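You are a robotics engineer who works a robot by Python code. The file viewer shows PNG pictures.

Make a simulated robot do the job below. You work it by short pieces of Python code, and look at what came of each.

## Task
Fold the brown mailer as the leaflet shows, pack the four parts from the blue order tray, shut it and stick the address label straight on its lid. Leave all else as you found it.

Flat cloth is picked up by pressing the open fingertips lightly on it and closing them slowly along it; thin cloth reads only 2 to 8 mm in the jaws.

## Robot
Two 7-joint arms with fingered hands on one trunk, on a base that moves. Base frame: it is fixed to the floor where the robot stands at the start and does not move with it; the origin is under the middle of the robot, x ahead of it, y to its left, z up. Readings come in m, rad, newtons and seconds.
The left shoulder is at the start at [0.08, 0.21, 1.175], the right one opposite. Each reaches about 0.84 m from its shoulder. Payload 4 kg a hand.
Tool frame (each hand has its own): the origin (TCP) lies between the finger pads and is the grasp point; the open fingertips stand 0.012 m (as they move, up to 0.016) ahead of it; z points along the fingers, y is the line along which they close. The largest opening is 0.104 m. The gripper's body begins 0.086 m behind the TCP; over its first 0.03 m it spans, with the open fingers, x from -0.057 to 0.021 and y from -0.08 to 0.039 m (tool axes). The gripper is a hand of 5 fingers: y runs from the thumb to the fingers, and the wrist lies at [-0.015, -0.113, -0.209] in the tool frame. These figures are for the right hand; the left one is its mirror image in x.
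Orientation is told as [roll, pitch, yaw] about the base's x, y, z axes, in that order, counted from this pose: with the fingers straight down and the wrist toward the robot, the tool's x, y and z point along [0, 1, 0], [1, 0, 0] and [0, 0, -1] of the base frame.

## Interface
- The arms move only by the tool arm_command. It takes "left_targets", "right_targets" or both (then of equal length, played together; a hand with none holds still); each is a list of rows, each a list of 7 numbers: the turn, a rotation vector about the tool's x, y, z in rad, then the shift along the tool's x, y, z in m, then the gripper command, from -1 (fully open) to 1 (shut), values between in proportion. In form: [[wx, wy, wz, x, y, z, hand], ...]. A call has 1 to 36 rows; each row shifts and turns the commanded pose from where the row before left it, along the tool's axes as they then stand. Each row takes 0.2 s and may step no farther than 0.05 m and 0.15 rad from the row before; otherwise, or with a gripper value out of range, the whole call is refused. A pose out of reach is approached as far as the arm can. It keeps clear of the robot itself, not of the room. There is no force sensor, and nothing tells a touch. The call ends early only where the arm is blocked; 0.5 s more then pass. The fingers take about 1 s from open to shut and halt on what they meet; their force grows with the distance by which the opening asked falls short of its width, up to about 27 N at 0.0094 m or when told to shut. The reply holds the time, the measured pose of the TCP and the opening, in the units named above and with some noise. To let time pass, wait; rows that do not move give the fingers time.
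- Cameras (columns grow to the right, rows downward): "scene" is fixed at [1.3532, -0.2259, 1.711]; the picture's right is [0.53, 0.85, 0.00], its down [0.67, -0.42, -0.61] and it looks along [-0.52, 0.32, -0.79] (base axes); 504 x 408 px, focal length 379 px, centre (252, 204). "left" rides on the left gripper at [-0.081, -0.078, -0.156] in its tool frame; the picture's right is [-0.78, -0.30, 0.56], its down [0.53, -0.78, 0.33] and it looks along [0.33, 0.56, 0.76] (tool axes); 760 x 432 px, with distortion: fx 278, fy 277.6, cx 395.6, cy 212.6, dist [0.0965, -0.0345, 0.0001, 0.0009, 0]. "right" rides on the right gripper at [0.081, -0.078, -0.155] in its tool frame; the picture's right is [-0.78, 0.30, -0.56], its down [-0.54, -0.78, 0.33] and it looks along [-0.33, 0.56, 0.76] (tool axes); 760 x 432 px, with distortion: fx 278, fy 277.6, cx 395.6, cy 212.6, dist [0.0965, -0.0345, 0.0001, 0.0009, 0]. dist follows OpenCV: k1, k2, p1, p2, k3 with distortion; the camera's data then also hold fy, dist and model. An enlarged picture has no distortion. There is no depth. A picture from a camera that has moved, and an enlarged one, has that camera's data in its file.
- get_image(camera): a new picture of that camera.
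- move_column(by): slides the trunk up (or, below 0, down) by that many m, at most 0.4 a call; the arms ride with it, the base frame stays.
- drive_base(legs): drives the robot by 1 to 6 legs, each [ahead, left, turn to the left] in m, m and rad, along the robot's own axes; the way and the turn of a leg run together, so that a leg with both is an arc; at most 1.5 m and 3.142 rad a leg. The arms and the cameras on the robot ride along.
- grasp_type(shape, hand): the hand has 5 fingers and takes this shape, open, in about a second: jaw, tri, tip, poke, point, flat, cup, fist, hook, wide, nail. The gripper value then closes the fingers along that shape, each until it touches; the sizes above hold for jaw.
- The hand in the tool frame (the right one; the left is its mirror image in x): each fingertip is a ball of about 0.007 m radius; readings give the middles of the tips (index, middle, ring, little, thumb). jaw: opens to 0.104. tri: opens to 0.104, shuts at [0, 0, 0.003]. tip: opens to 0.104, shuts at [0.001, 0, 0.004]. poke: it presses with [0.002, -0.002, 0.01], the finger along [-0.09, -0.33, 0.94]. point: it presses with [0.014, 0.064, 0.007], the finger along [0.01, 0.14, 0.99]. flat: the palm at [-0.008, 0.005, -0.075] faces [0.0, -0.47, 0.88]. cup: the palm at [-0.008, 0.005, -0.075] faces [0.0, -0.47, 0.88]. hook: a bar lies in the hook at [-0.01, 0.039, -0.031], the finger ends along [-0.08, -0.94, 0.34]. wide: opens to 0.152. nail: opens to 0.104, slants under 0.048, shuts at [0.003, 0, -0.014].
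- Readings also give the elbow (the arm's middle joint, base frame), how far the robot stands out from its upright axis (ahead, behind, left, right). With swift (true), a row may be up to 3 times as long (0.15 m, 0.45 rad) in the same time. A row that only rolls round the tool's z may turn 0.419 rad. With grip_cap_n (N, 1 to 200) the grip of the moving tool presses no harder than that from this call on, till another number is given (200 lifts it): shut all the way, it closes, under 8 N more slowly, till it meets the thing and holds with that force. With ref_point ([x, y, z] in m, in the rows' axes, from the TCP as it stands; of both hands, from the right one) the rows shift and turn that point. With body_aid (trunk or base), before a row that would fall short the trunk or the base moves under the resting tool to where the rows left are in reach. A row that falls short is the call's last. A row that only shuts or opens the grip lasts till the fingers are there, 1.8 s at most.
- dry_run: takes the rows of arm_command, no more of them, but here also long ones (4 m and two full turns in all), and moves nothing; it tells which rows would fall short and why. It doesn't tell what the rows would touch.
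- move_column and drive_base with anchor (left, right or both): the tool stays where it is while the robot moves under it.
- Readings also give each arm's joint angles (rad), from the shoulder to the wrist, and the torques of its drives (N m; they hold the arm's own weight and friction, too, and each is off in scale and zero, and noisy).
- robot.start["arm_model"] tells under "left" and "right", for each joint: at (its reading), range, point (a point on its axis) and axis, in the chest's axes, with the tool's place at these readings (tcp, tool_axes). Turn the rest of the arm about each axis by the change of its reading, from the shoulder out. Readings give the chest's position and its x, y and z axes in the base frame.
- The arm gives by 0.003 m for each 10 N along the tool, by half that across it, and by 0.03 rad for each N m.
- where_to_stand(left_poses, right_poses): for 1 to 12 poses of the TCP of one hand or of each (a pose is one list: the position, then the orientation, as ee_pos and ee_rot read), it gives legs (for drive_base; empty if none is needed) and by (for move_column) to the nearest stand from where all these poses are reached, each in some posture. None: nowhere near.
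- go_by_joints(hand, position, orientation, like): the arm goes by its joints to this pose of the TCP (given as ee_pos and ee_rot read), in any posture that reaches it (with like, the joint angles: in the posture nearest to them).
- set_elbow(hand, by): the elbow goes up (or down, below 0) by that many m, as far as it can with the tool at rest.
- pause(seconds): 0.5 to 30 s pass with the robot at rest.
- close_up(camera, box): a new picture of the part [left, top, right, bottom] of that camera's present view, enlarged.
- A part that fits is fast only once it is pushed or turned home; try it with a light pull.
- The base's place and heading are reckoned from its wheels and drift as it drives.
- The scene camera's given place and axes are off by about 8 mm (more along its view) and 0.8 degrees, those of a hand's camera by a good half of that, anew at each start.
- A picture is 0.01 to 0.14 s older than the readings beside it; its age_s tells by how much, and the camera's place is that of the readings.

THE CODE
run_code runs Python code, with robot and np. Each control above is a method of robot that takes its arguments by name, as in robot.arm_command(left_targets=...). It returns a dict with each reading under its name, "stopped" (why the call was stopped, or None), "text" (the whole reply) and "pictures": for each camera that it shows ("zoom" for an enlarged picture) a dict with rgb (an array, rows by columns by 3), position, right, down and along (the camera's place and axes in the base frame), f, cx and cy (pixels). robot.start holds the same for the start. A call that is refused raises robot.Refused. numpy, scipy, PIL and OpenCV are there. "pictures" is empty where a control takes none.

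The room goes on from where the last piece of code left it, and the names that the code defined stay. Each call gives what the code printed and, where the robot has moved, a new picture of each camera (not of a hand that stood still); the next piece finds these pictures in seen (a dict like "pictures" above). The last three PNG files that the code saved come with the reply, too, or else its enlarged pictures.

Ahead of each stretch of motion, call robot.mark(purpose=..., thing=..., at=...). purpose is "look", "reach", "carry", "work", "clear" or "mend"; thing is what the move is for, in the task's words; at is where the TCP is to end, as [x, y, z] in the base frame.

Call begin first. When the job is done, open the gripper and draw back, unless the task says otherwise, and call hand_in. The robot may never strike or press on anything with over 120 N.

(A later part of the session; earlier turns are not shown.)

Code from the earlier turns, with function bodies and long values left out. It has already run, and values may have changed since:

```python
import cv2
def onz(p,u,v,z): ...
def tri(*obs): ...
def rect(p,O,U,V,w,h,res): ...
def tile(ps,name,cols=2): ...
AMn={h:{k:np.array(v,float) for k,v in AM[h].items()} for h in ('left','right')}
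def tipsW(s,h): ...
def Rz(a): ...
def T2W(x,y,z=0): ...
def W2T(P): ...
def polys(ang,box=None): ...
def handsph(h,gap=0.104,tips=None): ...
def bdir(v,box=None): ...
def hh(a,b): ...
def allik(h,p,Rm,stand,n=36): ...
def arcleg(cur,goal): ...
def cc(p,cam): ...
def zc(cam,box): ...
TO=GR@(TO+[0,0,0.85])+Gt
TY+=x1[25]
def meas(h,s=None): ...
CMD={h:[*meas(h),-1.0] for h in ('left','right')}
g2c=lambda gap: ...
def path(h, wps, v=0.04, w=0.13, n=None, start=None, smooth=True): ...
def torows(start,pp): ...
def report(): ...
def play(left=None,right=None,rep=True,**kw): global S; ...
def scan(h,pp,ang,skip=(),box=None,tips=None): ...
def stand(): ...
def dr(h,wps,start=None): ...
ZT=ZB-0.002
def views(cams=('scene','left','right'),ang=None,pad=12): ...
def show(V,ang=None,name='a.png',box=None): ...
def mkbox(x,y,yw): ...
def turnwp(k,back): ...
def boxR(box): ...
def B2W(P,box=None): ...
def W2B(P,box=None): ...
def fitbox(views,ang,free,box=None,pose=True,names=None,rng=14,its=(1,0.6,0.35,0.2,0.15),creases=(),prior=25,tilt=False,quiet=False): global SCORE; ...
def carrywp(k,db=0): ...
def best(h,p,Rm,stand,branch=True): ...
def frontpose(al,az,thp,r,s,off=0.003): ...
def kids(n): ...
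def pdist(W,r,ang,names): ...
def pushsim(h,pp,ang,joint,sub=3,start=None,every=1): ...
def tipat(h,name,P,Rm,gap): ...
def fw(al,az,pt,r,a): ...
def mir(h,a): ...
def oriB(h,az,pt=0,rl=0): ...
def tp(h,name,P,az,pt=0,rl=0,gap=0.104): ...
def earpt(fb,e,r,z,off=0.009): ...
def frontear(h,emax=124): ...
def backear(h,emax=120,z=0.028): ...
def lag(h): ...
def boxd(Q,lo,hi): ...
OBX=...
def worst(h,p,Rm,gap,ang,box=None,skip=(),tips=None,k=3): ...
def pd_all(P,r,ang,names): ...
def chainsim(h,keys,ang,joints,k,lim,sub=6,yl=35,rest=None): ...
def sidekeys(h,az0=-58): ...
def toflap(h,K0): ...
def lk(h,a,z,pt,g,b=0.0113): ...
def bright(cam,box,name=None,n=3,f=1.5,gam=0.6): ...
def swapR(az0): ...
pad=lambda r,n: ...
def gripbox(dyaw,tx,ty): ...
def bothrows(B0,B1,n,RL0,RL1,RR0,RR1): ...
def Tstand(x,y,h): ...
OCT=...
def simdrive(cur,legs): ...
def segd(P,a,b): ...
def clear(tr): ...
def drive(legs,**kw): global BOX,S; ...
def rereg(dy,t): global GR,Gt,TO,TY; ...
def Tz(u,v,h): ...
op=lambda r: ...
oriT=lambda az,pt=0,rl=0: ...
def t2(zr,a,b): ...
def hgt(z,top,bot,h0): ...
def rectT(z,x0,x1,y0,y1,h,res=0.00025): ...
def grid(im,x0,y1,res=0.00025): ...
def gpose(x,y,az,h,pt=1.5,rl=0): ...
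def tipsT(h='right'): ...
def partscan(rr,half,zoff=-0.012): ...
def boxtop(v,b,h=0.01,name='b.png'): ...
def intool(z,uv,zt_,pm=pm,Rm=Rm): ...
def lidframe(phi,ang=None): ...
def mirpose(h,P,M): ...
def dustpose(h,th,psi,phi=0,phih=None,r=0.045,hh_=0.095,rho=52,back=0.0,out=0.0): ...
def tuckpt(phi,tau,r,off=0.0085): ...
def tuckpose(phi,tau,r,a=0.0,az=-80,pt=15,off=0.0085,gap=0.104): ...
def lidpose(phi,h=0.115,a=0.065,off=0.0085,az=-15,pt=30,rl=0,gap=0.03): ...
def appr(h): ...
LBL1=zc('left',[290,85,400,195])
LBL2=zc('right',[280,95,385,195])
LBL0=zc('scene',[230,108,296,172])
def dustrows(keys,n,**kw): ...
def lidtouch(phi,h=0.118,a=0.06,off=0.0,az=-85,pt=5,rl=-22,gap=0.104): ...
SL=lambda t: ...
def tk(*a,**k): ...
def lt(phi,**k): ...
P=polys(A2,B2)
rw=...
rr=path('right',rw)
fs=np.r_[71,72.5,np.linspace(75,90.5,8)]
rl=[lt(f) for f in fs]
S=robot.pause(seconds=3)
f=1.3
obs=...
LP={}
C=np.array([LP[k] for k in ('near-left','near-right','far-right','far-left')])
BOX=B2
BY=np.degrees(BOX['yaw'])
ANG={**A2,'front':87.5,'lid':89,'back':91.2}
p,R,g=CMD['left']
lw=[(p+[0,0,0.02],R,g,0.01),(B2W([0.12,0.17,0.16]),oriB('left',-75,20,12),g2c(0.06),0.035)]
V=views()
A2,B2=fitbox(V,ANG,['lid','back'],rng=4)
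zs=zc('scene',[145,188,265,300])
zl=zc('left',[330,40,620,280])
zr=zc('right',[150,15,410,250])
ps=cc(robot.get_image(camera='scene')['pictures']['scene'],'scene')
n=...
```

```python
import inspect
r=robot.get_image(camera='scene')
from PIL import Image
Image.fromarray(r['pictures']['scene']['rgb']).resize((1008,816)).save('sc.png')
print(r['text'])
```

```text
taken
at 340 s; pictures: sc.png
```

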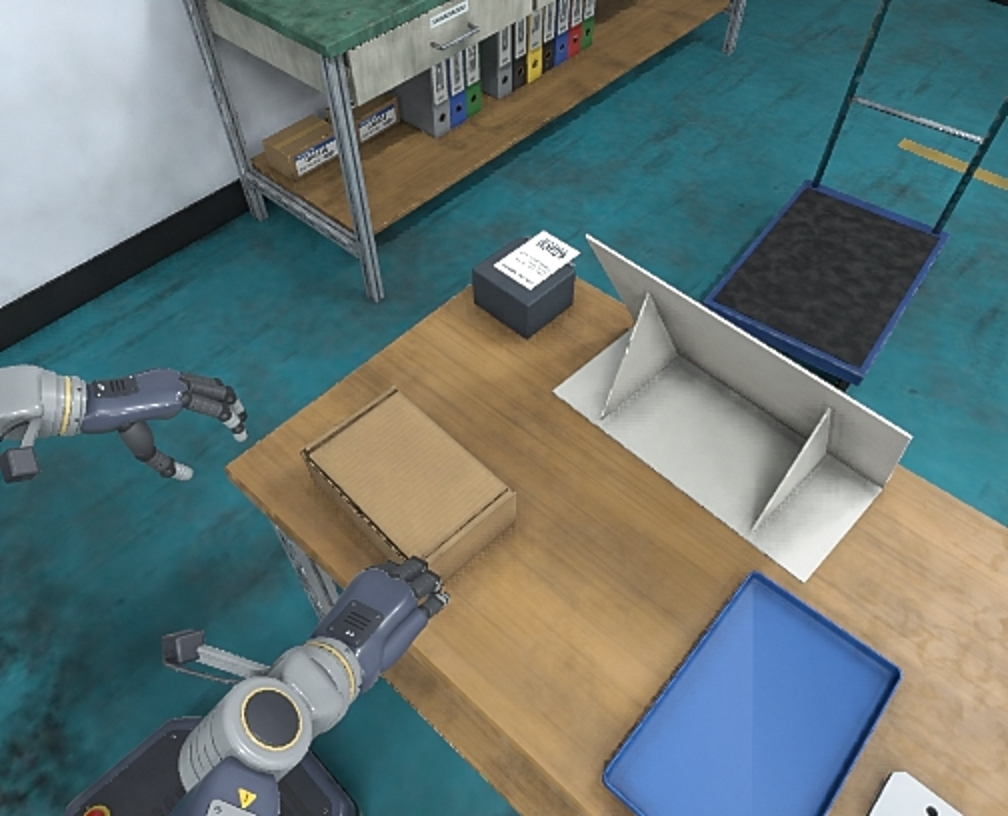

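```python
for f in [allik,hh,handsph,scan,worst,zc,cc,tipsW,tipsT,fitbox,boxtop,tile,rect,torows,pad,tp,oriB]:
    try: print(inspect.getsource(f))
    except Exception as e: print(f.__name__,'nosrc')
z=zc('scene',[226,105,306,175]);Image.fromarray(z['rgb']).save('a.png')
im=grid(rectT(z,0.0,0.2,0.43,0.64,0.072),0.0,0.64);Image.fromarray(im).save('b.png')
print(S['text'])
print('TO',TO,'TY',np.degrees(TY),'BOX',BOX,'BY',BY,'LP',W2T(np.array(LP)))
for h in CMD: print(h,W2T(CMD[h][0]),CMD[h][2],Rz(TY).T@CMD[h][1])
```

```text
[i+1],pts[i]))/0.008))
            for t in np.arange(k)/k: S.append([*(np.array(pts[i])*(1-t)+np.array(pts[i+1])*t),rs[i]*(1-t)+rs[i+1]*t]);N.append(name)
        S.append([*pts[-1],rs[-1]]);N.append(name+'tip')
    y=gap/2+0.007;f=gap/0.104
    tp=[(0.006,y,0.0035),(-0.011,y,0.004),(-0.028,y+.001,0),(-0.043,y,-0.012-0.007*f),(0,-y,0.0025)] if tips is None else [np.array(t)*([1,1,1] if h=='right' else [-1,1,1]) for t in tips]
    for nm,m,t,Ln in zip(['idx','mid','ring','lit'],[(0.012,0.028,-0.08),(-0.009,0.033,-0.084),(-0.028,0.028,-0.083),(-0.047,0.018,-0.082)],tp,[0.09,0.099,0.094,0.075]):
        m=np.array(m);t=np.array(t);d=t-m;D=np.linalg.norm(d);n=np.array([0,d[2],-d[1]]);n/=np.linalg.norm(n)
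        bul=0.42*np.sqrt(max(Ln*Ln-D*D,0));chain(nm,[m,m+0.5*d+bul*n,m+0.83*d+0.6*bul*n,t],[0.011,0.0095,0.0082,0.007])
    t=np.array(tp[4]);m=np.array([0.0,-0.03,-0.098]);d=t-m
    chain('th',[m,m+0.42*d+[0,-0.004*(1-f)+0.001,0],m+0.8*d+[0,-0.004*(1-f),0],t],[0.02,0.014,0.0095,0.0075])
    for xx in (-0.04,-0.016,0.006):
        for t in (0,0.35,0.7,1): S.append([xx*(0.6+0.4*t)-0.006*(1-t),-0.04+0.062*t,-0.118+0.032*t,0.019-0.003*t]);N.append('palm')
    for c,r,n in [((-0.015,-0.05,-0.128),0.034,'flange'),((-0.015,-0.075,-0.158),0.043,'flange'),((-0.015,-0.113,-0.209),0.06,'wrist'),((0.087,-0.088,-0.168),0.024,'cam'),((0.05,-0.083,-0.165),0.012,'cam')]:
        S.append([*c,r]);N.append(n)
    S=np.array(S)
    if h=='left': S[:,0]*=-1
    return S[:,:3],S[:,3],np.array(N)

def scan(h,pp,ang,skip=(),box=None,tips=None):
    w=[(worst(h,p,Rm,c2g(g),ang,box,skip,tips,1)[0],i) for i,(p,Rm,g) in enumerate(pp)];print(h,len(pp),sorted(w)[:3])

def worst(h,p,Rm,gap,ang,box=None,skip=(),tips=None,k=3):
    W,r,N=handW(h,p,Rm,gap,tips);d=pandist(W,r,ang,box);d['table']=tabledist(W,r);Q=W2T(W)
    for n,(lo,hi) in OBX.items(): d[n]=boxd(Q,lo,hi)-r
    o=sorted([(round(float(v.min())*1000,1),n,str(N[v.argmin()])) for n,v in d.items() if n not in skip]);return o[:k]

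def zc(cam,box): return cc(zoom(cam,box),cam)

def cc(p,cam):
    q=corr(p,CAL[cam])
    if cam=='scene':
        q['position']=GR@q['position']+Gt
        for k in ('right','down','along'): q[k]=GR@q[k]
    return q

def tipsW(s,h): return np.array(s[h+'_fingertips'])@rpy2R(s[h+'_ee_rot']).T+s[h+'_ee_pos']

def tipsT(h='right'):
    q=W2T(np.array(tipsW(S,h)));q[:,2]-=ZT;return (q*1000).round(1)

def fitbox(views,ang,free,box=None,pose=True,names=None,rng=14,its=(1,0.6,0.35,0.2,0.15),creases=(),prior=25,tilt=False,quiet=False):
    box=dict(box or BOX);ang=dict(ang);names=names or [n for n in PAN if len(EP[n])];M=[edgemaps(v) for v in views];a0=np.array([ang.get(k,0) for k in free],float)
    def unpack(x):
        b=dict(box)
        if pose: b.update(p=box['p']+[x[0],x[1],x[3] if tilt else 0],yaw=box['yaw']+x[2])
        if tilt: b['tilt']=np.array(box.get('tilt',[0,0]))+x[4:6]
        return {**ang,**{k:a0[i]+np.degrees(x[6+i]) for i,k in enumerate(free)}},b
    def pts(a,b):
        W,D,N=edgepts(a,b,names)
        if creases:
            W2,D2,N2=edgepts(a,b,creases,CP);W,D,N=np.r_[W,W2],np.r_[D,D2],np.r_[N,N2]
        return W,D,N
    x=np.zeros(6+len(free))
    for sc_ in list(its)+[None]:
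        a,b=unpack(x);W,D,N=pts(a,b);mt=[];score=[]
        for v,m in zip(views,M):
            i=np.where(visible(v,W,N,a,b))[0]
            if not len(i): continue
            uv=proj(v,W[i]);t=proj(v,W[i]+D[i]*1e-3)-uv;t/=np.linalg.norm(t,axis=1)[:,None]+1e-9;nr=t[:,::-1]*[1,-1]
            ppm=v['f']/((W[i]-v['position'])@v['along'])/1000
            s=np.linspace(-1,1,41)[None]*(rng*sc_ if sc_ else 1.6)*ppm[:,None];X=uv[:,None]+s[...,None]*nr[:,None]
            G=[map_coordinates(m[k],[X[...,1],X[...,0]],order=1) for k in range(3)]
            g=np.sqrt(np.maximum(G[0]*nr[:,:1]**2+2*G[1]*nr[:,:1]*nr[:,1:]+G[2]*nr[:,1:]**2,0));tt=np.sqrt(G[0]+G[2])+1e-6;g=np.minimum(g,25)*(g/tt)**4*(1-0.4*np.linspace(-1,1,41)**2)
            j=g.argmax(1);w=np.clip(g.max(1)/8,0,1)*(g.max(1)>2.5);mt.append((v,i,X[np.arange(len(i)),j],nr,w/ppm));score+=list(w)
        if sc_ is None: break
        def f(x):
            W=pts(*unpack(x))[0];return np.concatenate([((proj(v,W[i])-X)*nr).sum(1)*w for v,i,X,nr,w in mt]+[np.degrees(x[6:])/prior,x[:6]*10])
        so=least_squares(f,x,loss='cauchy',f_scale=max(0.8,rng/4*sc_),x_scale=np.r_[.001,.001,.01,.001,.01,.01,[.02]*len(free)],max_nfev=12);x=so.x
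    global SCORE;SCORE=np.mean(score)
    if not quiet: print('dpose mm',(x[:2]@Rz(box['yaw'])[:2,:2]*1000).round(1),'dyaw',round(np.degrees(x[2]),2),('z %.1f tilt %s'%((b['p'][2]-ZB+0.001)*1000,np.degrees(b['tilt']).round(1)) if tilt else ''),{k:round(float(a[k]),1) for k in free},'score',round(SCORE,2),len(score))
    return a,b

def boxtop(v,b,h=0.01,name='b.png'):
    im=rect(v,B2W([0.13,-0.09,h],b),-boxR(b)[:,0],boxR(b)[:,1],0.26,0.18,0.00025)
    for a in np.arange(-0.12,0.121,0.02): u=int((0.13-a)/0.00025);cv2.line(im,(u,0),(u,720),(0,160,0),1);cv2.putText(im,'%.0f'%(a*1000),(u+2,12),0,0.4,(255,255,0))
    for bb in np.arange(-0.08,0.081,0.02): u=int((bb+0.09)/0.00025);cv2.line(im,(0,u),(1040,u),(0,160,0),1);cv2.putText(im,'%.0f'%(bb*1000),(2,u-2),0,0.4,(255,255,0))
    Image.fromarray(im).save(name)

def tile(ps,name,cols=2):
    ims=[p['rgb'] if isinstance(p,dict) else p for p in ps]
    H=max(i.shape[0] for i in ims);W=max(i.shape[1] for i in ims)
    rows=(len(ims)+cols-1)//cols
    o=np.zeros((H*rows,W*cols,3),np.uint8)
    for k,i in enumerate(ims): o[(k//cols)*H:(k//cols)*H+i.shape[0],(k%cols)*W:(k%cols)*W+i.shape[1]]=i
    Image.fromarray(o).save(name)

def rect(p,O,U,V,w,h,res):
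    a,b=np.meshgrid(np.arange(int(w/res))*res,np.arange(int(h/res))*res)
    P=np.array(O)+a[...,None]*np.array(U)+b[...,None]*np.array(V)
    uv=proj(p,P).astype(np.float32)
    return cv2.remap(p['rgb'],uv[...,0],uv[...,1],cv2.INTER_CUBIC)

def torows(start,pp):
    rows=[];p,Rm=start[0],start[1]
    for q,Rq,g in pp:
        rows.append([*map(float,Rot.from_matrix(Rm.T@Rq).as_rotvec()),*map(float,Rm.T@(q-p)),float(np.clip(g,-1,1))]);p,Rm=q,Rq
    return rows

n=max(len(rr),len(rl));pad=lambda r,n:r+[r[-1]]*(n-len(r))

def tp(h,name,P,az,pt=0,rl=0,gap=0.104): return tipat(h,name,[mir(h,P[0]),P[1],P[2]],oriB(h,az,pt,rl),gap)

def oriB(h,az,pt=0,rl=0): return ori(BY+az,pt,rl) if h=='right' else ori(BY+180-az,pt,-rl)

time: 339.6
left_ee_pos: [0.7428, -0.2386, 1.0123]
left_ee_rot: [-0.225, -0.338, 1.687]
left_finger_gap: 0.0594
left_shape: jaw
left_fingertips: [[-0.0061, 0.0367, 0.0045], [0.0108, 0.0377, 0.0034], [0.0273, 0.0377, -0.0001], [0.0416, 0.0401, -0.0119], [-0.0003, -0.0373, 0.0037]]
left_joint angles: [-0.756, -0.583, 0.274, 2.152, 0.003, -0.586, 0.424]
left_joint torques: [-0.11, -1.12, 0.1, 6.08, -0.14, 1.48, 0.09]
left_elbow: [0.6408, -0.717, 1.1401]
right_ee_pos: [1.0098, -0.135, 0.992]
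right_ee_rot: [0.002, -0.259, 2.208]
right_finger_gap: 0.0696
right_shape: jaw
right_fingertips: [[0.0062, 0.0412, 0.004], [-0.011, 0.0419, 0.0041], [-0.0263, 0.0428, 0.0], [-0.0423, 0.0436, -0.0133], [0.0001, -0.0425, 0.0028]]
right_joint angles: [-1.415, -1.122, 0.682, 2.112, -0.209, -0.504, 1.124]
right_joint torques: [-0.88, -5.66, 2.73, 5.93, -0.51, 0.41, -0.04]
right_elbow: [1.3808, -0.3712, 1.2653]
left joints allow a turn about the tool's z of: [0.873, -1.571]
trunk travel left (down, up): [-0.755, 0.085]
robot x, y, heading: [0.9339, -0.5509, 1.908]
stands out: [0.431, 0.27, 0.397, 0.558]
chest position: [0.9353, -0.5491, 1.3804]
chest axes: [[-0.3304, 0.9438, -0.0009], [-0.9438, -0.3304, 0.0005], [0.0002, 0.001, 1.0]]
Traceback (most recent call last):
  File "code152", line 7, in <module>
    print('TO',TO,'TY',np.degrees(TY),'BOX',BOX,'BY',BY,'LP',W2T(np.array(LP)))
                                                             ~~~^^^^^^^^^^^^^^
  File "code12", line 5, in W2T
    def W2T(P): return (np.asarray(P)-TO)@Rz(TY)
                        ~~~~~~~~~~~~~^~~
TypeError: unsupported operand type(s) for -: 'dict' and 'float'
at 340 s; pictures: a.png, b.png
```

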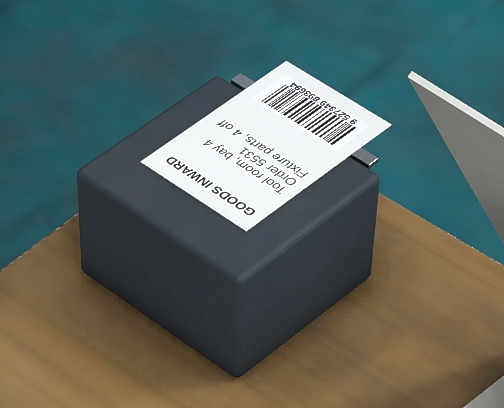

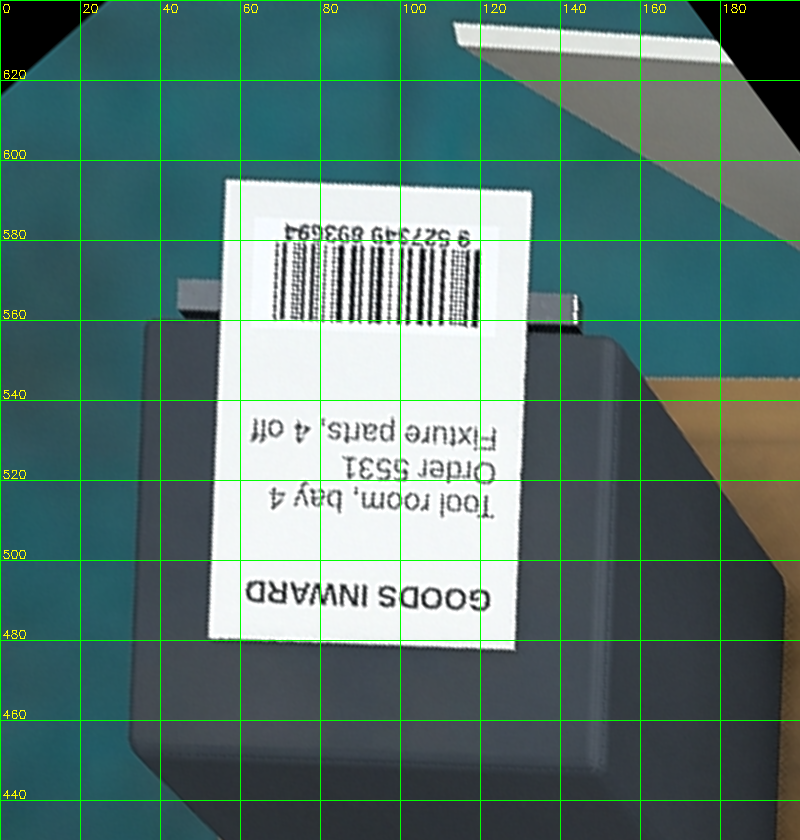

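```python
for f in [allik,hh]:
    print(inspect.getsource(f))
print('TO',TO,'TY',np.degrees(TY),'BOX',BOX,'BY',BY,'OBX',OBX)
for h in CMD: print(h,W2T(CMD[h][0]).round(3),CMD[h][2],(Rz(TY).T@CMD[h][1]).round(2))
for j in robot.start['arm_model']['left']['joints'] if 'joints' in robot.start['arm_model']['left'] else robot.start['arm_model']['left']: print(j)
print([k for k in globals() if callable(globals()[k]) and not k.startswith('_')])
```

```text
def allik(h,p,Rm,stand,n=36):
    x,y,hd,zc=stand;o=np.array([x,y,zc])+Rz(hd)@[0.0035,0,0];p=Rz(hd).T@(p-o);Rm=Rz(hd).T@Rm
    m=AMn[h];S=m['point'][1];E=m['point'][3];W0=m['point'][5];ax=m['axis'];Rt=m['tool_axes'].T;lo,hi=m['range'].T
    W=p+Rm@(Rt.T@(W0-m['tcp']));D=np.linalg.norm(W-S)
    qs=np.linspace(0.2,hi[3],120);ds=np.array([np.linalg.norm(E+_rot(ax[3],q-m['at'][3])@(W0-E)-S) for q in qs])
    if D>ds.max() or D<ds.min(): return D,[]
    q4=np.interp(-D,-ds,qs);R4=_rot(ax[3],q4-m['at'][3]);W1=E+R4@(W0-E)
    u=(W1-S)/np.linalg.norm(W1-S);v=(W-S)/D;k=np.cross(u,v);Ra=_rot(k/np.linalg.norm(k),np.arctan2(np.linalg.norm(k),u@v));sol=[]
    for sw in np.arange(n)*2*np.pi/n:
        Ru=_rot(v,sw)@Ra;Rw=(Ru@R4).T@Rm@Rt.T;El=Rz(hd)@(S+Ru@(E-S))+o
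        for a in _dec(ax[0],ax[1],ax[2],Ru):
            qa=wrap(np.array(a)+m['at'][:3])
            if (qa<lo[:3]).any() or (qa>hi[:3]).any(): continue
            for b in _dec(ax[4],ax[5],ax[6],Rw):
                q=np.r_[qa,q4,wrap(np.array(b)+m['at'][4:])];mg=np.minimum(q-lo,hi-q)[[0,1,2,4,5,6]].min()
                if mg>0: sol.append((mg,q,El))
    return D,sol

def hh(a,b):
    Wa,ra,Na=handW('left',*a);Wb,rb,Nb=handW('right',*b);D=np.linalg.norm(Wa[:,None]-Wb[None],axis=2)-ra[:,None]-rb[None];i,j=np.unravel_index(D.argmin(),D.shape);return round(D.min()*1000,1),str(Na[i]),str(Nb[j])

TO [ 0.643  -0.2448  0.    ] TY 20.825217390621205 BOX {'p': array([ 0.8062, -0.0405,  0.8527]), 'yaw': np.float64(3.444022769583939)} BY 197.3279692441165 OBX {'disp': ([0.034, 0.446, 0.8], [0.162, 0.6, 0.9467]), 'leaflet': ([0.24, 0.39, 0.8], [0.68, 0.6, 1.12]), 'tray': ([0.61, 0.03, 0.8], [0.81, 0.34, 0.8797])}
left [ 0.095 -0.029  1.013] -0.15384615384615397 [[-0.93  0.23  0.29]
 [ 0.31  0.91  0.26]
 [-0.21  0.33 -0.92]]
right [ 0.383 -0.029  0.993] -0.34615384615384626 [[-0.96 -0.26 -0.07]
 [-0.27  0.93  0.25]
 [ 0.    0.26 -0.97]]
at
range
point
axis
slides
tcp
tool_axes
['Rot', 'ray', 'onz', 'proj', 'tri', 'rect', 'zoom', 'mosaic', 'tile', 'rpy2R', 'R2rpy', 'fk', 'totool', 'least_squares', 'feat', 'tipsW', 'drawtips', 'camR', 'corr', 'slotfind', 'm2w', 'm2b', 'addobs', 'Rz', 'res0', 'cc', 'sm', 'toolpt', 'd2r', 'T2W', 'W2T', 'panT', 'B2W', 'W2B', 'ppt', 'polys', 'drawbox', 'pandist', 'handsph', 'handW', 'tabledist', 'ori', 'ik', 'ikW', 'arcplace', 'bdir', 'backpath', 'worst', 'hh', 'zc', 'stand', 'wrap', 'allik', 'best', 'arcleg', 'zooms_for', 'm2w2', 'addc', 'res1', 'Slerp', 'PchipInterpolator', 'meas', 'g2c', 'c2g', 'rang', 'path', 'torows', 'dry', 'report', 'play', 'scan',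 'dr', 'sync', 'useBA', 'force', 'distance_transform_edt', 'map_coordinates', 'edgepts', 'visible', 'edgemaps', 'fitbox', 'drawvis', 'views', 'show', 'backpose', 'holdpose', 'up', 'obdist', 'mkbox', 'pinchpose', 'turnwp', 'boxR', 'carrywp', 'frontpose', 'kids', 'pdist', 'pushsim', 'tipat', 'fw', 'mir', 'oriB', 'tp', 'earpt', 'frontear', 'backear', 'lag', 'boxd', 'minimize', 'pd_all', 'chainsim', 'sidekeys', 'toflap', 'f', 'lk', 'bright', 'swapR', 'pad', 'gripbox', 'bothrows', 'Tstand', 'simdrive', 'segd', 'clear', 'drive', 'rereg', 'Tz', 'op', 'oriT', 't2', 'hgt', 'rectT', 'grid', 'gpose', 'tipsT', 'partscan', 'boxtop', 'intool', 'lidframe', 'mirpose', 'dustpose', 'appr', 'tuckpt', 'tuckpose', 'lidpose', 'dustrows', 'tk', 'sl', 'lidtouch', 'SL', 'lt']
at 340 s; pictures: none, as the robot has not moved
```

```python
print(np.array(AMn['left']['range']).round(2).T, OCT)
def bestT(h,p,Rm,st_):
    D,s=allik(h,p,Rm,st_);s=[t for t in s if t[1][5]<0.0]
    if not s: return round(float(D),2),None
    t=max(s,key=lambda t:t[0]);return round(float(D),2),round(float(t[0]),2),t[1].round(2),W2T(t[2]).round(2)
Pp=T2W(0.094,0.586,ZT+0.072)
print('pinch')
for sx,sy,hd in [(-0.32,0.48,0),(-0.32,0.35,0),(-0.32,0.55,-15),(-0.32,0.6,0),(-0.32,0.7,-25)]:
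  for zc_ in (1.38,1.25,1.12):
    print((sx,sy,hd,zc_),[ (pt,bestT('left',Pp,oriT(-92,pt,0),(*Tstand(sx,sy,hd),zc_))[:2]) for pt in (60,70,80,90)])
print('place')
Pq=B2W([-0.018,0.047,0.09])
for sx,sy,hd in [(0.167,-0.389,88),(0.167,-0.45,88),(-0.05,-0.4,60),(0.05,-0.4,75),(-0.2,-0.3,45),(-0.1,-0.5,45)]:
  for zc_ in (1.38,1.25,1.12):
    print((sx,sy,hd,zc_),[ (pt,bestT('left',Pq,oriB('left',-90,pt,0),(*Tstand(sx,sy,hd),zc_))[:2]) for pt in (60,70,80,90)])
```

```text
[[-1.87 -1.15 -2.57  0.03 -2.86 -2.01 -3.  ]
 [ 1.87  2.16  2.57  2.57  2.86  2.01  3.  ]] [[ 0.27   0.11 ]
 [ 0.11   0.265]
 [-0.12   0.265]
 [-0.27   0.11 ]
 [-0.27  -0.11 ]
 [-0.12  -0.265]
 [ 0.11  -0.265]
 [ 0.27  -0.11 ]]
pinch
(-0.32, 0.48, 0, 1.38) [(60, (0.59, 0.19)), (70, (0.62, None)), (80, (0.65, None)), (90, (0.68, None))]
(-0.32, 0.48, 0, 1.25) [(60, (0.5, 0.41)), (70, (0.53, 0.28)), (80, (0.55, 0.16)), (90, (0.58, None))]
(-0.32, 0.48, 0, 1.12) [(60, (0.43, 0.51)), (70, (0.45, 0.4)), (80, (0.47, 0.34)), (90, (0.48, 0.28))]
(-0.32, 0.35, 0, 1.38) [(60, (0.63, None)), (70, (0.66, None)), (80, (0.69, None)), (90, (0.71, None))]
(-0.32, 0.35, 0, 1.25) [(60, (0.55, 0.14)), (70, (0.57, None)), (80, (0.59, None)), (90, (0.61, None))]
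(-0.32, 0.35, 0, 1.12) [(60, (0.48, 0.24)), (70, (0.5, 0.15)), (80, (0.51, 0.1)), (90, (0.53, 0.01))]
(-0.32, 0.55, -15, 1.38) [(60, (0.55, 0.4)), (70, (0.59, 0.16)), (80, (0.62, None)), (90, (0.65, None))]
(-0.32, 0.55, -15, 1.25) [(60, (0.45, 0.33)), (70, (0.48, 0.35)), (80, (0.51, 0.26)), (90, (0.54, 0.14))]
(-0.32, 0.55, -15, 1.12) [(60, (0.37, 0.37)), (70, (0.39, 0.35)), (80, (0.42, 0.34)), (90, (0.44, 0.33))]
(-0.32, 0.6, 0, 1.38) [(60, (0.57, 0.45)), (70, (0.61, None)), (80, (0.64, None)), (90, (0.67, None))]
(-0.32, 0.6, 0, 1.25) [(60, (0.48, 0.65)), (70, (0.51, 0.51)), (80, (0.54, 0.35)), (90, (0.57, 0.18))]
(-0.32, 0.6, 0, 1.12) [(60, (0.4, 0.72)), (70, (0.43, 0.62)), (80, (0.45, 0.56)), (90, (0.47, 0.45))]
(-0.32, 0.7, -25, 1.38) [(60, (0.53, 0.62)), (70, (0.57, 0.41)), (80, (0.6, None)), (90, (0.64, None))]
(-0.32, 0.7, -25, 1.25) [(60, (0.42, 0.62)), (70, (0.46, 0.43)), (80, (0.49, 0.47)), (90, (0.52, 0.34))]
(-0.32, 0.7, -25, 1.12) [(60, (0.34, 0.63)), (70, (0.36, 0.5)), (80, (0.39, 0.59)), (90, (0.42, 0.52))]
place
(0.167, -0.389, 88, 1.38) [(60, (0.52, 0.8)), (70, (0.56, 0.6)), (80, (0.59, None)), (90, (0.63, None))]
(0.167, -0.389, 88, 1.25) [(60, (0.42, 0.91)), (70, (0.45, 0.84)), (80, (0.49, 0.69)), (90, (0.52, 0.51))]
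(0.167, -0.389, 88, 1.12) [(60, (0.34, 0.95)), (70, (0.36, 0.96)), (80, (0.39, 0.92)), (90, (0.42, 0.73))]
(0.167, -0.45, 88, 1.38) [(60, (0.54, 0.74)), (70, (0.58, 0.52)), (80, (0.61, None)), (90, (0.65, None))]
(0.167, -0.45, 88, 1.25) [(60, (0.44, 1.1)), (70, (0.47, 0.93)), (80, (0.51, 0.77)), (90, (0.55, 0.56))]
(0.167, -0.45, 88, 1.12) [(60, (0.37, 1.12)), (70, (0.39, 1.12)), (80, (0.42, 0.93)), (90, (0.45, 0.81))]
(-0.05, -0.4, 60, 1.38) [(60, (0.59, None)), (70, (0.63, None)), (80, (0.66, None)), (90, (0.69, None))]
(-0.05, -0.4, 60, 1.25) [(60, (0.51, 0.75)), (70, (0.53, 0.64)), (80, (0.56, 0.49)), (90, (0.59, 0.27))]
(-0.05, -0.4, 60, 1.12) [(60, (0.44, 0.79)), (70, (0.46, 0.78)), (80, (0.48, 0.71)), (90, (0.51, 0.61))]
(0.05, -0.4, 75, 1.38) [(60, (0.56, 0.74)), (70, (0.6, None)), (80, (0.63, None)), (90, (0.67, None))]
(0.05, -0.4, 75, 1.25) [(60, (0.47, 0.82)), (70, (0.5, 0.73)), (80, (0.53, 0.6)), (90, (0.56, 0.41))]
(0.05, -0.4, 75, 1.12) [(60, (0.4, 0.8)), (70, (0.42, 0.8)), (80, (0.44, 0.79)), (90, (0.47, 0.67))]
(-0.2, -0.3, 45, 1.38) [(60, (0.66, None)), (70, (0.69, None)), (80, (0.72, None)), (90, (0.75, None))]
(-0.2, -0.3, 45, 1.25) [(60, (0.59, 0.43)), (70, (0.61, None)), (80, (0.63, None)), (90, (0.66, None))]
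(-0.2, -0.3, 45, 1.12) [(60, (0.53, 0.59)), (70, (0.55, 0.52)), (80, (0.56, 0.43)), (90, (0.58, 0.29))]
(-0.1, -0.5, 45, 1.38) [(60, (0.61, None)), (70, (0.64, None)), (80, (0.67, None)), (90, (0.7, None))]
(-0.1, -0.5, 45, 1.25) [(60, (0.52, 0.85)), (70, (0.55, 0.72)), (80, (0.58, 0.54)), (90, (0.61, None))]
(-0.1, -0.5, 45, 1.12) [(60, (0.46, 0.96)), (70, (0.48, 0.91)), (80, (0.5, 0.8)), (90, (0.53, 0.67))]
at 340 s; pictures: none, as the robot has not moved
```

```python
sc=cc(robot.get_image(camera='scene')['pictures']['scene'],'scene')
for n,(u,v) in {'leg':(376,300),'leg2':(262,220),'wall1':(0,352),'wall2':(245,213),'leg3':(730,55)}.items():
    print(n,W2T(onz(sc,u/2,v/2,0)).round(2))
for z_ in (0.8,0.9,1.0): print('top corner',z_,W2T(onz(sc,333/2,52/2,z_)).round(2))
im=rect(sc,T2W(-1.3,1.4,0),Rz(TY)@[1,0,0],Rz(TY)@[0,-1,0],2.0,2.3,0.0025)
for x in np.arange(-1.2,0.7,0.2): u=int((x+1.3)/0.0025);cv2.line(im,(u,0),(u,920),(0,255,0),1);cv2.putText(im,'%.1f'%x,(u+2,12),0,0.4,(255,255,0))
for y in np.arange(-0.8,1.4,0.2): u=int((1.4-y)/0.0025);cv2.line(im,(0,u),(800,u),(0,255,0),1);cv2.putText(im,'%.1f'%y,(2,u-2),0,0.4,(255,255,0))
Image.fromarray(im).save('a.png')
tile([robot.get_image(camera=c)['pictures'][c] for c in ('left','right')],'b.png',1)
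```

```text
leg [-0.83  0.87  0.  ]
leg2 [-1.44  0.88 -0.  ]
wall1 [-1.52 -0.04  0.  ]
wall2 [-1.51  0.86  0.  ]
leg3 [-0.82  2.99  0.  ]
top corner 0.8 [-0.84  0.89  0.8 ]
top corner 0.9 [-0.68  0.77  0.9 ]
top corner 1.0 [-0.51  0.66  1.  ]
at 340 s; pictures: a.png, b.png
```

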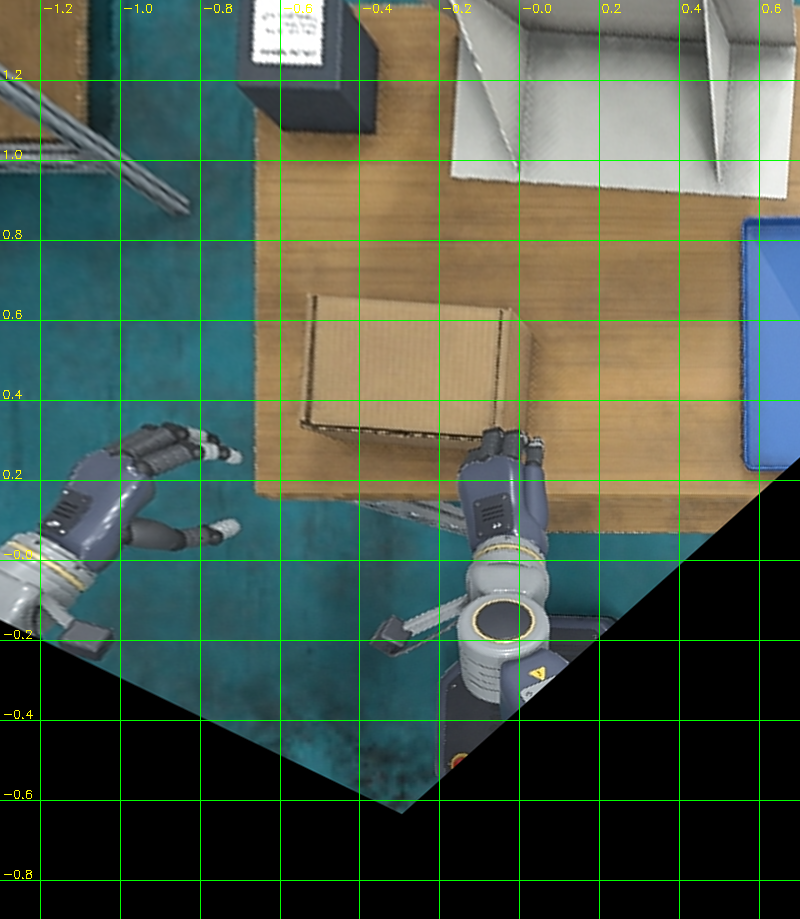

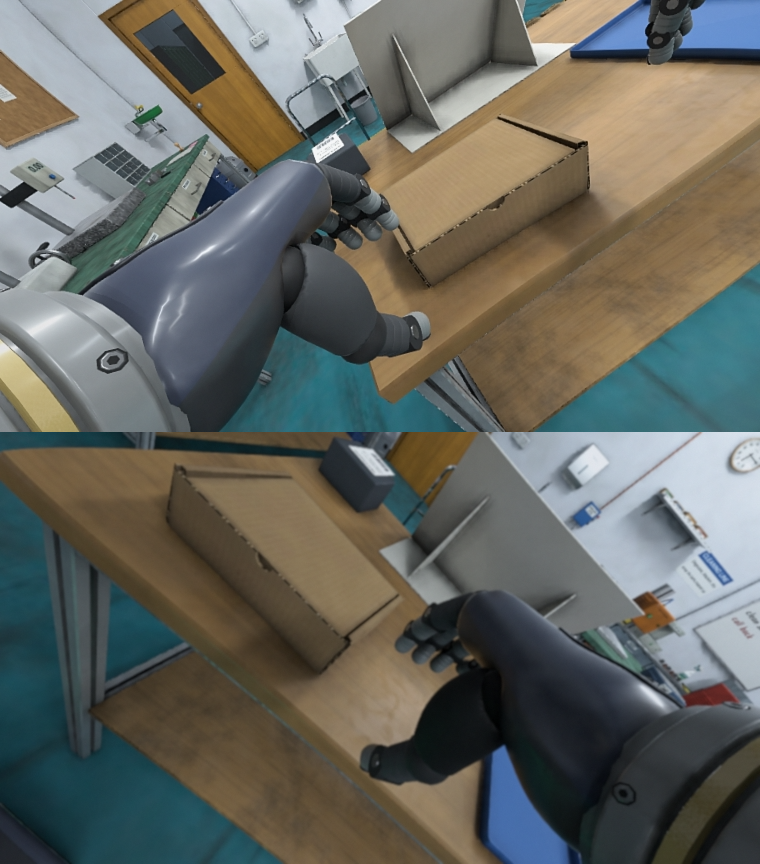

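```python
cur=tuple(S['robot x, y, heading']);print(W2T([cur[0],cur[1],0]),np.degrees(cur[2]-TY))
G1=Tstand(-0.41,0.05,5);G2=Tstand(-0.39,0.60,-8)
legs=[arcleg(cur,G1),arcleg(G1,G2)];tr=simdrive(cur,legs);print(np.round(legs,3),clear(tr))
print([tuple(W2T([x,y,0])[:2].round(2)) for x,y,h in tr[::10]])
ZC=1.15;dz=S['chest position'][2]-ZC
def back(p,Rm,G,cur,dz):
    # pose at stand G (after sinking dz) -> same relative pose at the stand cur
    Rd=Rz(cur[2]-G[2]);return Rd@(p-[G[0],G[1],0])+[cur[0],cur[1],dz],Rd@Rm
PL=T2W(0.094,0.675,ZT+0.095);RL=oriT(-92,84,0)
print('pre',bestT('left',PL,RL,(*G2,ZC)))
print('pinch',bestT('left',T2W(0.094,0.586,ZT+0.072),oriT(-92,88,0),(*G2,ZC)))
for az in (10,30,50):
  for pt in (30,45,60):
    print(az,pt,bestT('right',T2W(0.02,0.33,ZT+0.17),oriT(az,pt,0),(*G2,ZC)))
pl,Rl=back(PL,RL,G2,cur,dz);print(W2T(pl))
```

```text
[ 0.1631 -0.3895  0.    ] 88.49512992033986
[[-0.079  0.786 -1.457]
 [ 0.006  0.552 -0.227]] {'side': np.float64(0.1), 'end': np.float64(0.1), 'pallet': np.float64(0.067), 'cable': np.float64(0.028)}
[(np.float64(0.15), np.float64(-0.39)), (np.float64(-0.01), np.float64(-0.37)), (np.float64(-0.15), np.float64(-0.31)), (np.float64(-0.28), np.float64(-0.22)), (np.float64(-0.37), np.float64(-0.08)), (np.float64(-0.41), np.float64(0.06)), (np.float64(-0.42), np.float64(0.17)), (np.float64(-0.42), np.float64(0.28)), (np.float64(-0.41), np.float64(0.39)), (np.float64(-0.4), np.float64(0.5))]
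pre (0.51, 0.32, array([ 0.85,  0.54, -0.85,  1.01,  2.5 , -1.69, -1.69]), array([-0.18,  0.9 ,  0.89]))
pinch (0.52, 0.36, array([ 0.67,  1.05, -2.11,  0.93, -2.5 , -1.61, -2.45]), array([-0.06,  0.94,  1.01]))
10 30 (0.19, 0.59, array([ 1.28,  0.6 , -0.97,  2.36,  0.82, -1.35,  0.06]), array([-0.33,  0.22,  0.9 ]))
10 45 (0.18, 0.78, array([ 0.72,  0.04, -0.22,  2.39,  0.88, -1.22, -0.53]), array([-0.35,  0.38,  0.85]))
10 60 (0.21, 0.93, array([ 0.7 , -0.22, -0.13,  2.31,  1.28, -0.93, -1.01]), array([-0.4 ,  0.44,  0.86]))
30 30 (0.25, 0.58, array([ 1.28,  0.66, -0.84,  2.14,  1.31, -1.37, -0.34]), array([-0.33,  0.2 ,  0.91]))
30 45 (0.25, 0.62, array([ 1.25,  0.31, -0.65,  2.14,  1.38, -1.35, -0.68]), array([-0.34,  0.3 ,  0.86]))
30 60 (0.27, 0.71, array([-1.14, -0.44,  1.6 ,  2.07,  1.85, -0.91, -1.08]), array([-0.42,  0.28,  0.88]))
50 30 (0.32, 0.55, array([ 1.32,  0.9 , -0.98,  1.88,  1.77, -1.34, -0.68]), array([-0.33,  0.15,  0.96]))
50 45 (0.33, 0.57, array([ 1.3 ,  0.6 , -0.81,  1.85,  1.8 , -1.4 , -0.88]), array([-0.33,  0.22,  0.9 ]))
50 60 (0.35, 0.53, array([ 1.14,  0.37, -0.54,  1.78,  1.87, -1.48, -1.06]), array([-0.32,  0.29,  0.86]))
[0.0338 0.0829 1.1771]
at 340 s; pictures: none, as the robot has not moved
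```

```python
G1=Tstand(-0.385,0.06,3);G2=Tstand(-0.37,0.61,-10)
legs=[arcleg(cur,G1),arcleg(G1,G2)];tr=simdrive(cur,legs);print(np.round(legs,3),clear(tr))
G3=Tstand(0.05,-0.42,72)
bk=lambda p,Rm,G=G2: back(p,Rm,G,cur,dz)
PR=T2W(0.07,0.33,ZT+0.17);RR=oriT(15,45,0)
print(bestT('left',PL,RL,(*G2,ZC)),bestT('right',PR,RR,(*G2,ZC)))
gl=g2c(0.05)
wl=[(*bk(PL,RL),gl)];wr=[(*bk(PR,RR),CMD['right'][2])]
rl=path('left',wl);rr=path('right',wr);print(len(rl),len(rr))
print(dr('left',rl));print(dr('right',rr))
w2=wl+[(*bk(T2W(0.094,0.586,ZT+0.072),oriT(-92,88,0)),gl),(*bk(T2W(0.094,0.60,ZT+0.16),oriT(-92,80,0)),1)]
print(dr('left',path('left',w2,v=0.049,w=0.149)))
for r_ in rl[::3]+rl[-1:]: print(W2T(r_[0]).round(2),bestT('left',r_[0],r_[1],stand()))
print(W2T(wr[0][0]))
```

```text
[[-0.067  0.776 -1.492]
 [-0.019  0.551 -0.227]] {'side': np.float64(0.088), 'end': np.float64(0.088), 'pallet': np.float64(0.067), 'cable': np.float64(0.033)}
(0.48, 0.35, array([ 1.04,  0.48, -1.01,  1.14,  2.52, -1.65, -1.69]), array([-0.18,  0.91,  0.88])) (0.23, 0.78, array([ 0.66,  0.2 , -0.23,  2.22,  0.95, -1.22, -0.55]), array([-0.3 ,  0.35,  0.85]))
12 8
left hand would fall short: row 12 (row 12: joint 1 at its end (1 is at the shoulder); short by 0.011 m and 0.087 rad; another posture of the arm reaches the last pose; with body_aid the robot looks for a place from which the rows are in reach)
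every row is in reach
left hand would fall short: row 12, 13, 14 (row 12: joint 1 at its end (1 is at the shoulder); short by 0.007 m and 0.07 rad; another posture of the arm reaches the last pose; with body_aid the robot looks for a place from which the rows are in reach)
[ 0.09 -0.02  1.03] (0.26, 0.6, array([ 0.07, -0.55, -0.08,  2.13,  0.74, -0.7 , -0.63]), array([-0.04, -0.48,  1.14]))
[0.07 0.   1.07] (0.3, 0.77, array([ 0.41, -0.38, -0.02,  1.98,  1.36, -1.15, -1.17]), array([ 0.01, -0.42,  1.11]))
[0.06 0.02 1.11] (0.36, 0.8, array([-0.88, -0.35,  1.06,  1.71,  2.01, -1.14, -1.41]), array([-0.12, -0.39,  1.1 ]))
[0.04 0.04 1.15] (0.44, 0.46, array([ 1.4 ,  0.31, -1.22,  1.39,  2.25, -1.48, -1.55]), array([-0.13, -0.31,  1.09]))
[0.03 0.06 1.18] (0.48, 0.35, array([ 1.04,  0.48, -1.01,  1.14,  2.52, -1.65, -1.69]), array([-0.16, -0.25,  1.11]))
[0.375  0.087  1.2521]
at 340 s; pictures: scene
```

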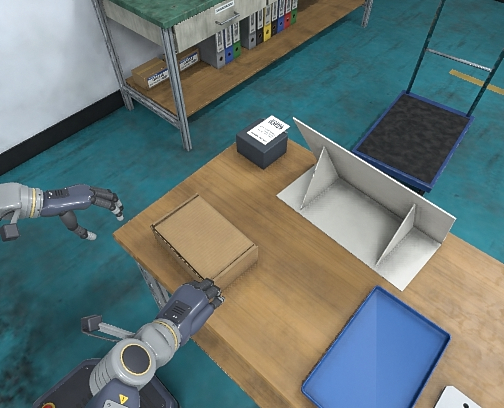

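```python
def short(t): return t[:230].replace('\n',' ')
for g,zc_ in [((-0.37,0.61,-10),1.12),((-0.36,0.66,-20),1.15),((-0.36,0.66,-20),1.12),((-0.34,0.68,-10),1.15),((-0.34,0.68,-10),1.12),((-0.34,0.70,-30),1.15),((-0.33,0.61,-20),1.12)]:
    G=Tstand(*g);dz_=S['chest position'][2]-zc_;b_=lambda p,Rm: back(p,Rm,G,cur,dz_)
    w2=[(*b_(PL,RL),gl),(*b_(T2W(0.094,0.586,ZT+0.072),oriT(-92,88,0)),gl),(*b_(T2W(0.094,0.60,ZT+0.16),oriT(-92,80,0)),1)]
    print(g,zc_,bestT('left',PL,RL,(*G,zc_))[:2],short(dr('left',path('left',w2,v=0.049,w=0.149))))
```

```text
(-0.37, 0.61, -10) 1.12 (0.47, 0.36) left hand would fall short: row 12, 13, 14 (row 12: joint 1 at its end (1 is at the shoulder); short by 0.005 m and 0.07 rad; another posture of the arm reaches the last pose; with body_aid the robot looks for a place from which t
(-0.36, 0.66, -20) 1.15 (0.45, 0.4) left hand would fall short: row 13 (row 13: joint 1 at its end (1 is at the shoulder); short by 0.012 m and 0.017 rad; another posture of the arm reaches the last pose; with body_aid the robot looks for a place from which the rows
(-0.36, 0.66, -20) 1.12 (0.43, 0.43) every row is in reach
(-0.34, 0.68, -10) 1.15 (0.45, 0.48) left hand would fall short: row 12, 13, 14 (row 12: joint 1 at its end (1 is at the shoulder); short by 0.006 m and 0.07 rad; another posture of the arm reaches the last pose; with body_aid the robot looks for a place from which t
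(-0.34, 0.68, -10) 1.12 (0.43, 0.47) left hand would fall short: row 12, 13, 14, 17 (row 12: joint 1 at its end (1 is at the shoulder); short by 0.005 m and 0.052 rad; another posture of the arm reaches the last pose; with body_aid the robot looks for a place from wh
(-0.34, 0.7, -30) 1.15 (0.41, 0.42) every row is in reach
(-0.33, 0.61, -20) 1.12 (0.42, 0.34) every row is in reach
at 340 s; pictures: scene
```

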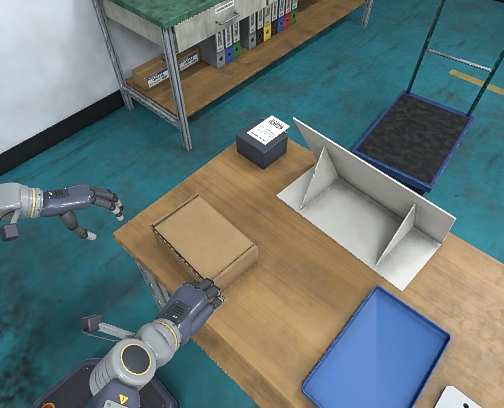

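```python
ZC=1.13;dz=S['chest position'][2]-ZC
G1=Tstand(-0.385,0.06,3);G2=Tstand(-0.36,0.71,-30);G3=Tstand(0.05,-0.42,72)
legs=[arcleg(cur,G1),arcleg(G1,G2)];tr=simdrive(cur,legs);print(np.round(legs,3),clear(tr),[tuple(W2T([x,y,0])[:2].round(2).tolist()) for x,y,h in tr[50::10]])
bk=lambda p,Rm,G=G2: back(p,Rm,G,cur,dz)
PL=T2W(0.094,0.675,ZT+0.10);RL=oriT(-92,82,0)
PR=T2W(0.0,0.32,ZT+0.16);RR=oriT(12,45,0)
print(bestT('left',PL,RL,(*G2,ZC)),bestT('right',PR,RR,(*G2,ZC)))
wl=[(*bk(PL,RL),gl)];wr=[(*bk(PR,RR),CMD['right'][2])]
rl=path('left',wl,n=12);rr=path('right',wr,n=12)
print(short(dr('left',rl)),short(dr('right',rr)))
for dx,dy_,dh in [(0,0,0),(0.03,0,0),(-0.03,0,0),(0,0.03,0),(0,-0.03,0),(0,0,3),(0,0,-3)]:
    G=Tstand(-0.36+dx,0.71+dy_,-30+dh)
    w2=wl+[(*bk(T2W(0.094,0.586,ZT+0.072),oriT(-92,88,0),G),gl),(*bk(T2W(0.094,0.60,ZT+0.17),oriT(-92,80,0),G),1),(*bk(B2W([-0.018,0.05,0.19]),oriB('left',-90,80,0),G3),1),(*bk(B2W([-0.018,0.05,0.09]),oriB('left',-90,78,0),G3),1)]
    pp=path('left',w2,v=0.049,w=0.149);print((dx,dy_,dh),len(pp),short(dr('left',pp[:36])))
scan('left',rl,ANG);scan('right',rr,ANG)
def ride(h,p,Rm,g,tr,c=None):
    c=c or cur;return [(*back(p,Rm,c,t,0),g) for t in tr]
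scan('left',ride('left',*wl[0],tr[::3]),ANG);scan('right',ride('right',*wr[0],tr[::3]),ANG)
print(worst('left',PL,RL,0.05,ANG),worst('right',PR,RR,0.07,ANG),hh((PL,RL,0.05),(PR,RR,0.07)))
print(W2T(wl[0][0]),W2T(wr[0][0]))
```

```text
[[-0.067  0.776 -1.492]
 [-0.129  0.647 -0.576]] {'side': np.float64(0.088), 'end': np.float64(0.088), 'pallet': np.float64(0.067), 'cable': np.float64(0.033)} [(-0.39, 0.07), (-0.41, 0.2), (-0.42, 0.33), (-0.41, 0.47), (-0.39, 0.6)]
(0.4, 0.45, array([-1.41, -0.22,  1.9 ,  1.54,  2.28, -1.55, -1.53]), array([-0.18,  0.91,  0.84])) (0.29, 0.83, array([ 0.9 ,  0.47, -0.6 ,  1.99,  1.26, -1.18, -0.59]), array([-0.39,  0.37,  0.85]))
every row is in reach every row is in reach
(0, 0, 0) 33 left hand would fall short: row 29, 30, 31 (row 29: joint 7 at its end (1 is at the shoulder); short by 0.005 m and 0.052 rad; another posture of the arm reaches the last pose; with body_aid the robot looks for a place from which 
(0.03, 0, 0) 33 left hand would fall short: row 29, 30, 31 (row 29: joint 7 at its end (1 is at the shoulder); short by 0.005 m and 0.052 rad; another posture of the arm reaches the last pose; with body_aid the robot looks for a place from which 
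(-0.03, 0, 0) 33 every row is in reach
(0, 0.03, 0) 35 every row is in reach
(0, -0.03, 0) 33 left hand would fall short: row 29, 30, 32 (row 29: joint 7 at its end (1 is at the shoulder); short by 0.007 m and 0.07 rad; another posture of the arm reaches the last pose; with body_aid the robot looks for a place from which t
(0, 0, 3) 33 every row is in reach
(0, 0, -3) 32 left hand would fall short: row 28, 29, 30 (row 28: joint 7 at its end (1 is at the shoulder); short by 0.006 m and 0.052 rad; another posture of the arm reaches the last pose; with body_aid the robot looks for a place from which 
left 12 [((118.4, 'sideP', 'midtip'), 0), ((135.5, 'sideP', 'midtip'), 1), ((153.5, 'sideP', 'midtip'), 2)]
right 12 [((99.4, 'sideM', 'idxtip'), 0), ((119.5, 'sideM', 'idxtip'), 1), ((141.0, 'sideM', 'thtip'), 2)]
left 34 [((132.7, 'disp', 'wrist'), 22), ((134.3, 'disp', 'wrist'), 21), ((134.8, 'disp', 'wrist'), 23)]
right 34 [((268.6, 'leaflet', 'idxtip'), 33), ((274.1, 'leaflet', 'idxtip'), 32), ((280.7, 'leaflet', 'idxtip'), 31)]
[(68.4, 'disp', 'midtip'), (81.2, 'table', 'thtip'), (125.8, 'leaflet', 'littip')] [(123.9, 'table', 'thtip'), (139.2, 'disp', 'idxtip'), (156.4, 'sideP', 'ringtip')] (np.float64(330.2), 'idxtip', 'idxtip')
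[-0.0227  0.0262  1.2021] [0.3341 0.113  1.2621]
at 340 s; pictures: scene
```

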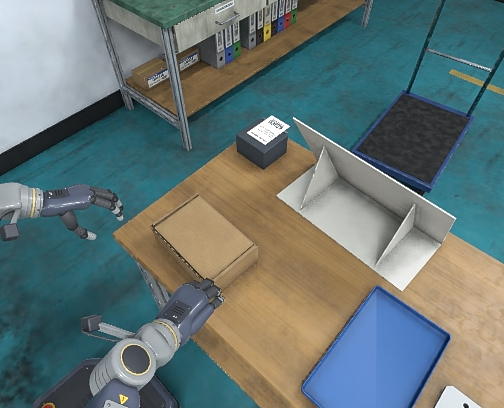

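```python
gl=g2c(0.04);wl=[(*bk(PL,RL),gl)]
rl=path('left',wl,n=12)
robot.mark(purpose='reach',thing='address label',at=[float(v) for v in wl[0][0]])
play(left=rl,right=rr)
robot.mark(purpose='reach',thing='address label',at=[float(v) for v in PL+[0,0,dz]])
cur=tuple(S['robot x, y, heading']);legs=[arcleg(cur,G1),arcleg(G1,G2)]
drive(legs)
x,y,h=S['robot x, y, heading'];print(W2T([x,y,0]),np.degrees(h-TY),S['chest position'],S['time'])
for h in CMD: print(h,W2T(meas(h)[0]),W2T(CMD[h][0]))
```

```text
["left joints allow a turn about the tool's z of: [4.538, -1.571]", "right joints allow a turn about the tool's z of: [0.0, -0.524]"]
left box [242.1 121.6 348.6] err mm [ 1.1 -0.  -0.8] deg [-0.1 -0.1  0.2] gap 0.0399 q [-1.46 -0.92  1.17  1.54  0.03  1.26  0.96] tau [0.09, -7.28, 3.47, 4.38, 1.03, 0.93, 0.01] elbow [0.5001, -0.6677, 1.2012]
right box [-111.7   11.6  405.8] err mm [-1.8 -1.7 -3.6] deg [-0.1 -0.1 -0.3] gap 0.0696 q [-1.76 -0.99  1.75  1.99  1.59 -0.58 -0.48] tau [-0.36, -6.75, 4.13, 4.1, 0.31, 1.07, -0.02] elbow [1.33, -0.299, 1.2109]
None ['cut short: leg 1']
[-0.3271  0.7009  0.    ] -32.22707751372459 [0.0899, 0.2899, 1.3795] 351.1
left [0.1251 0.6479 1.2012] [0.1252 0.6483 1.2021]
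right [0.0194 0.2924 1.2597] [0.0175 0.2972 1.2621]
at 351 s; pictures: scene, right, left
```

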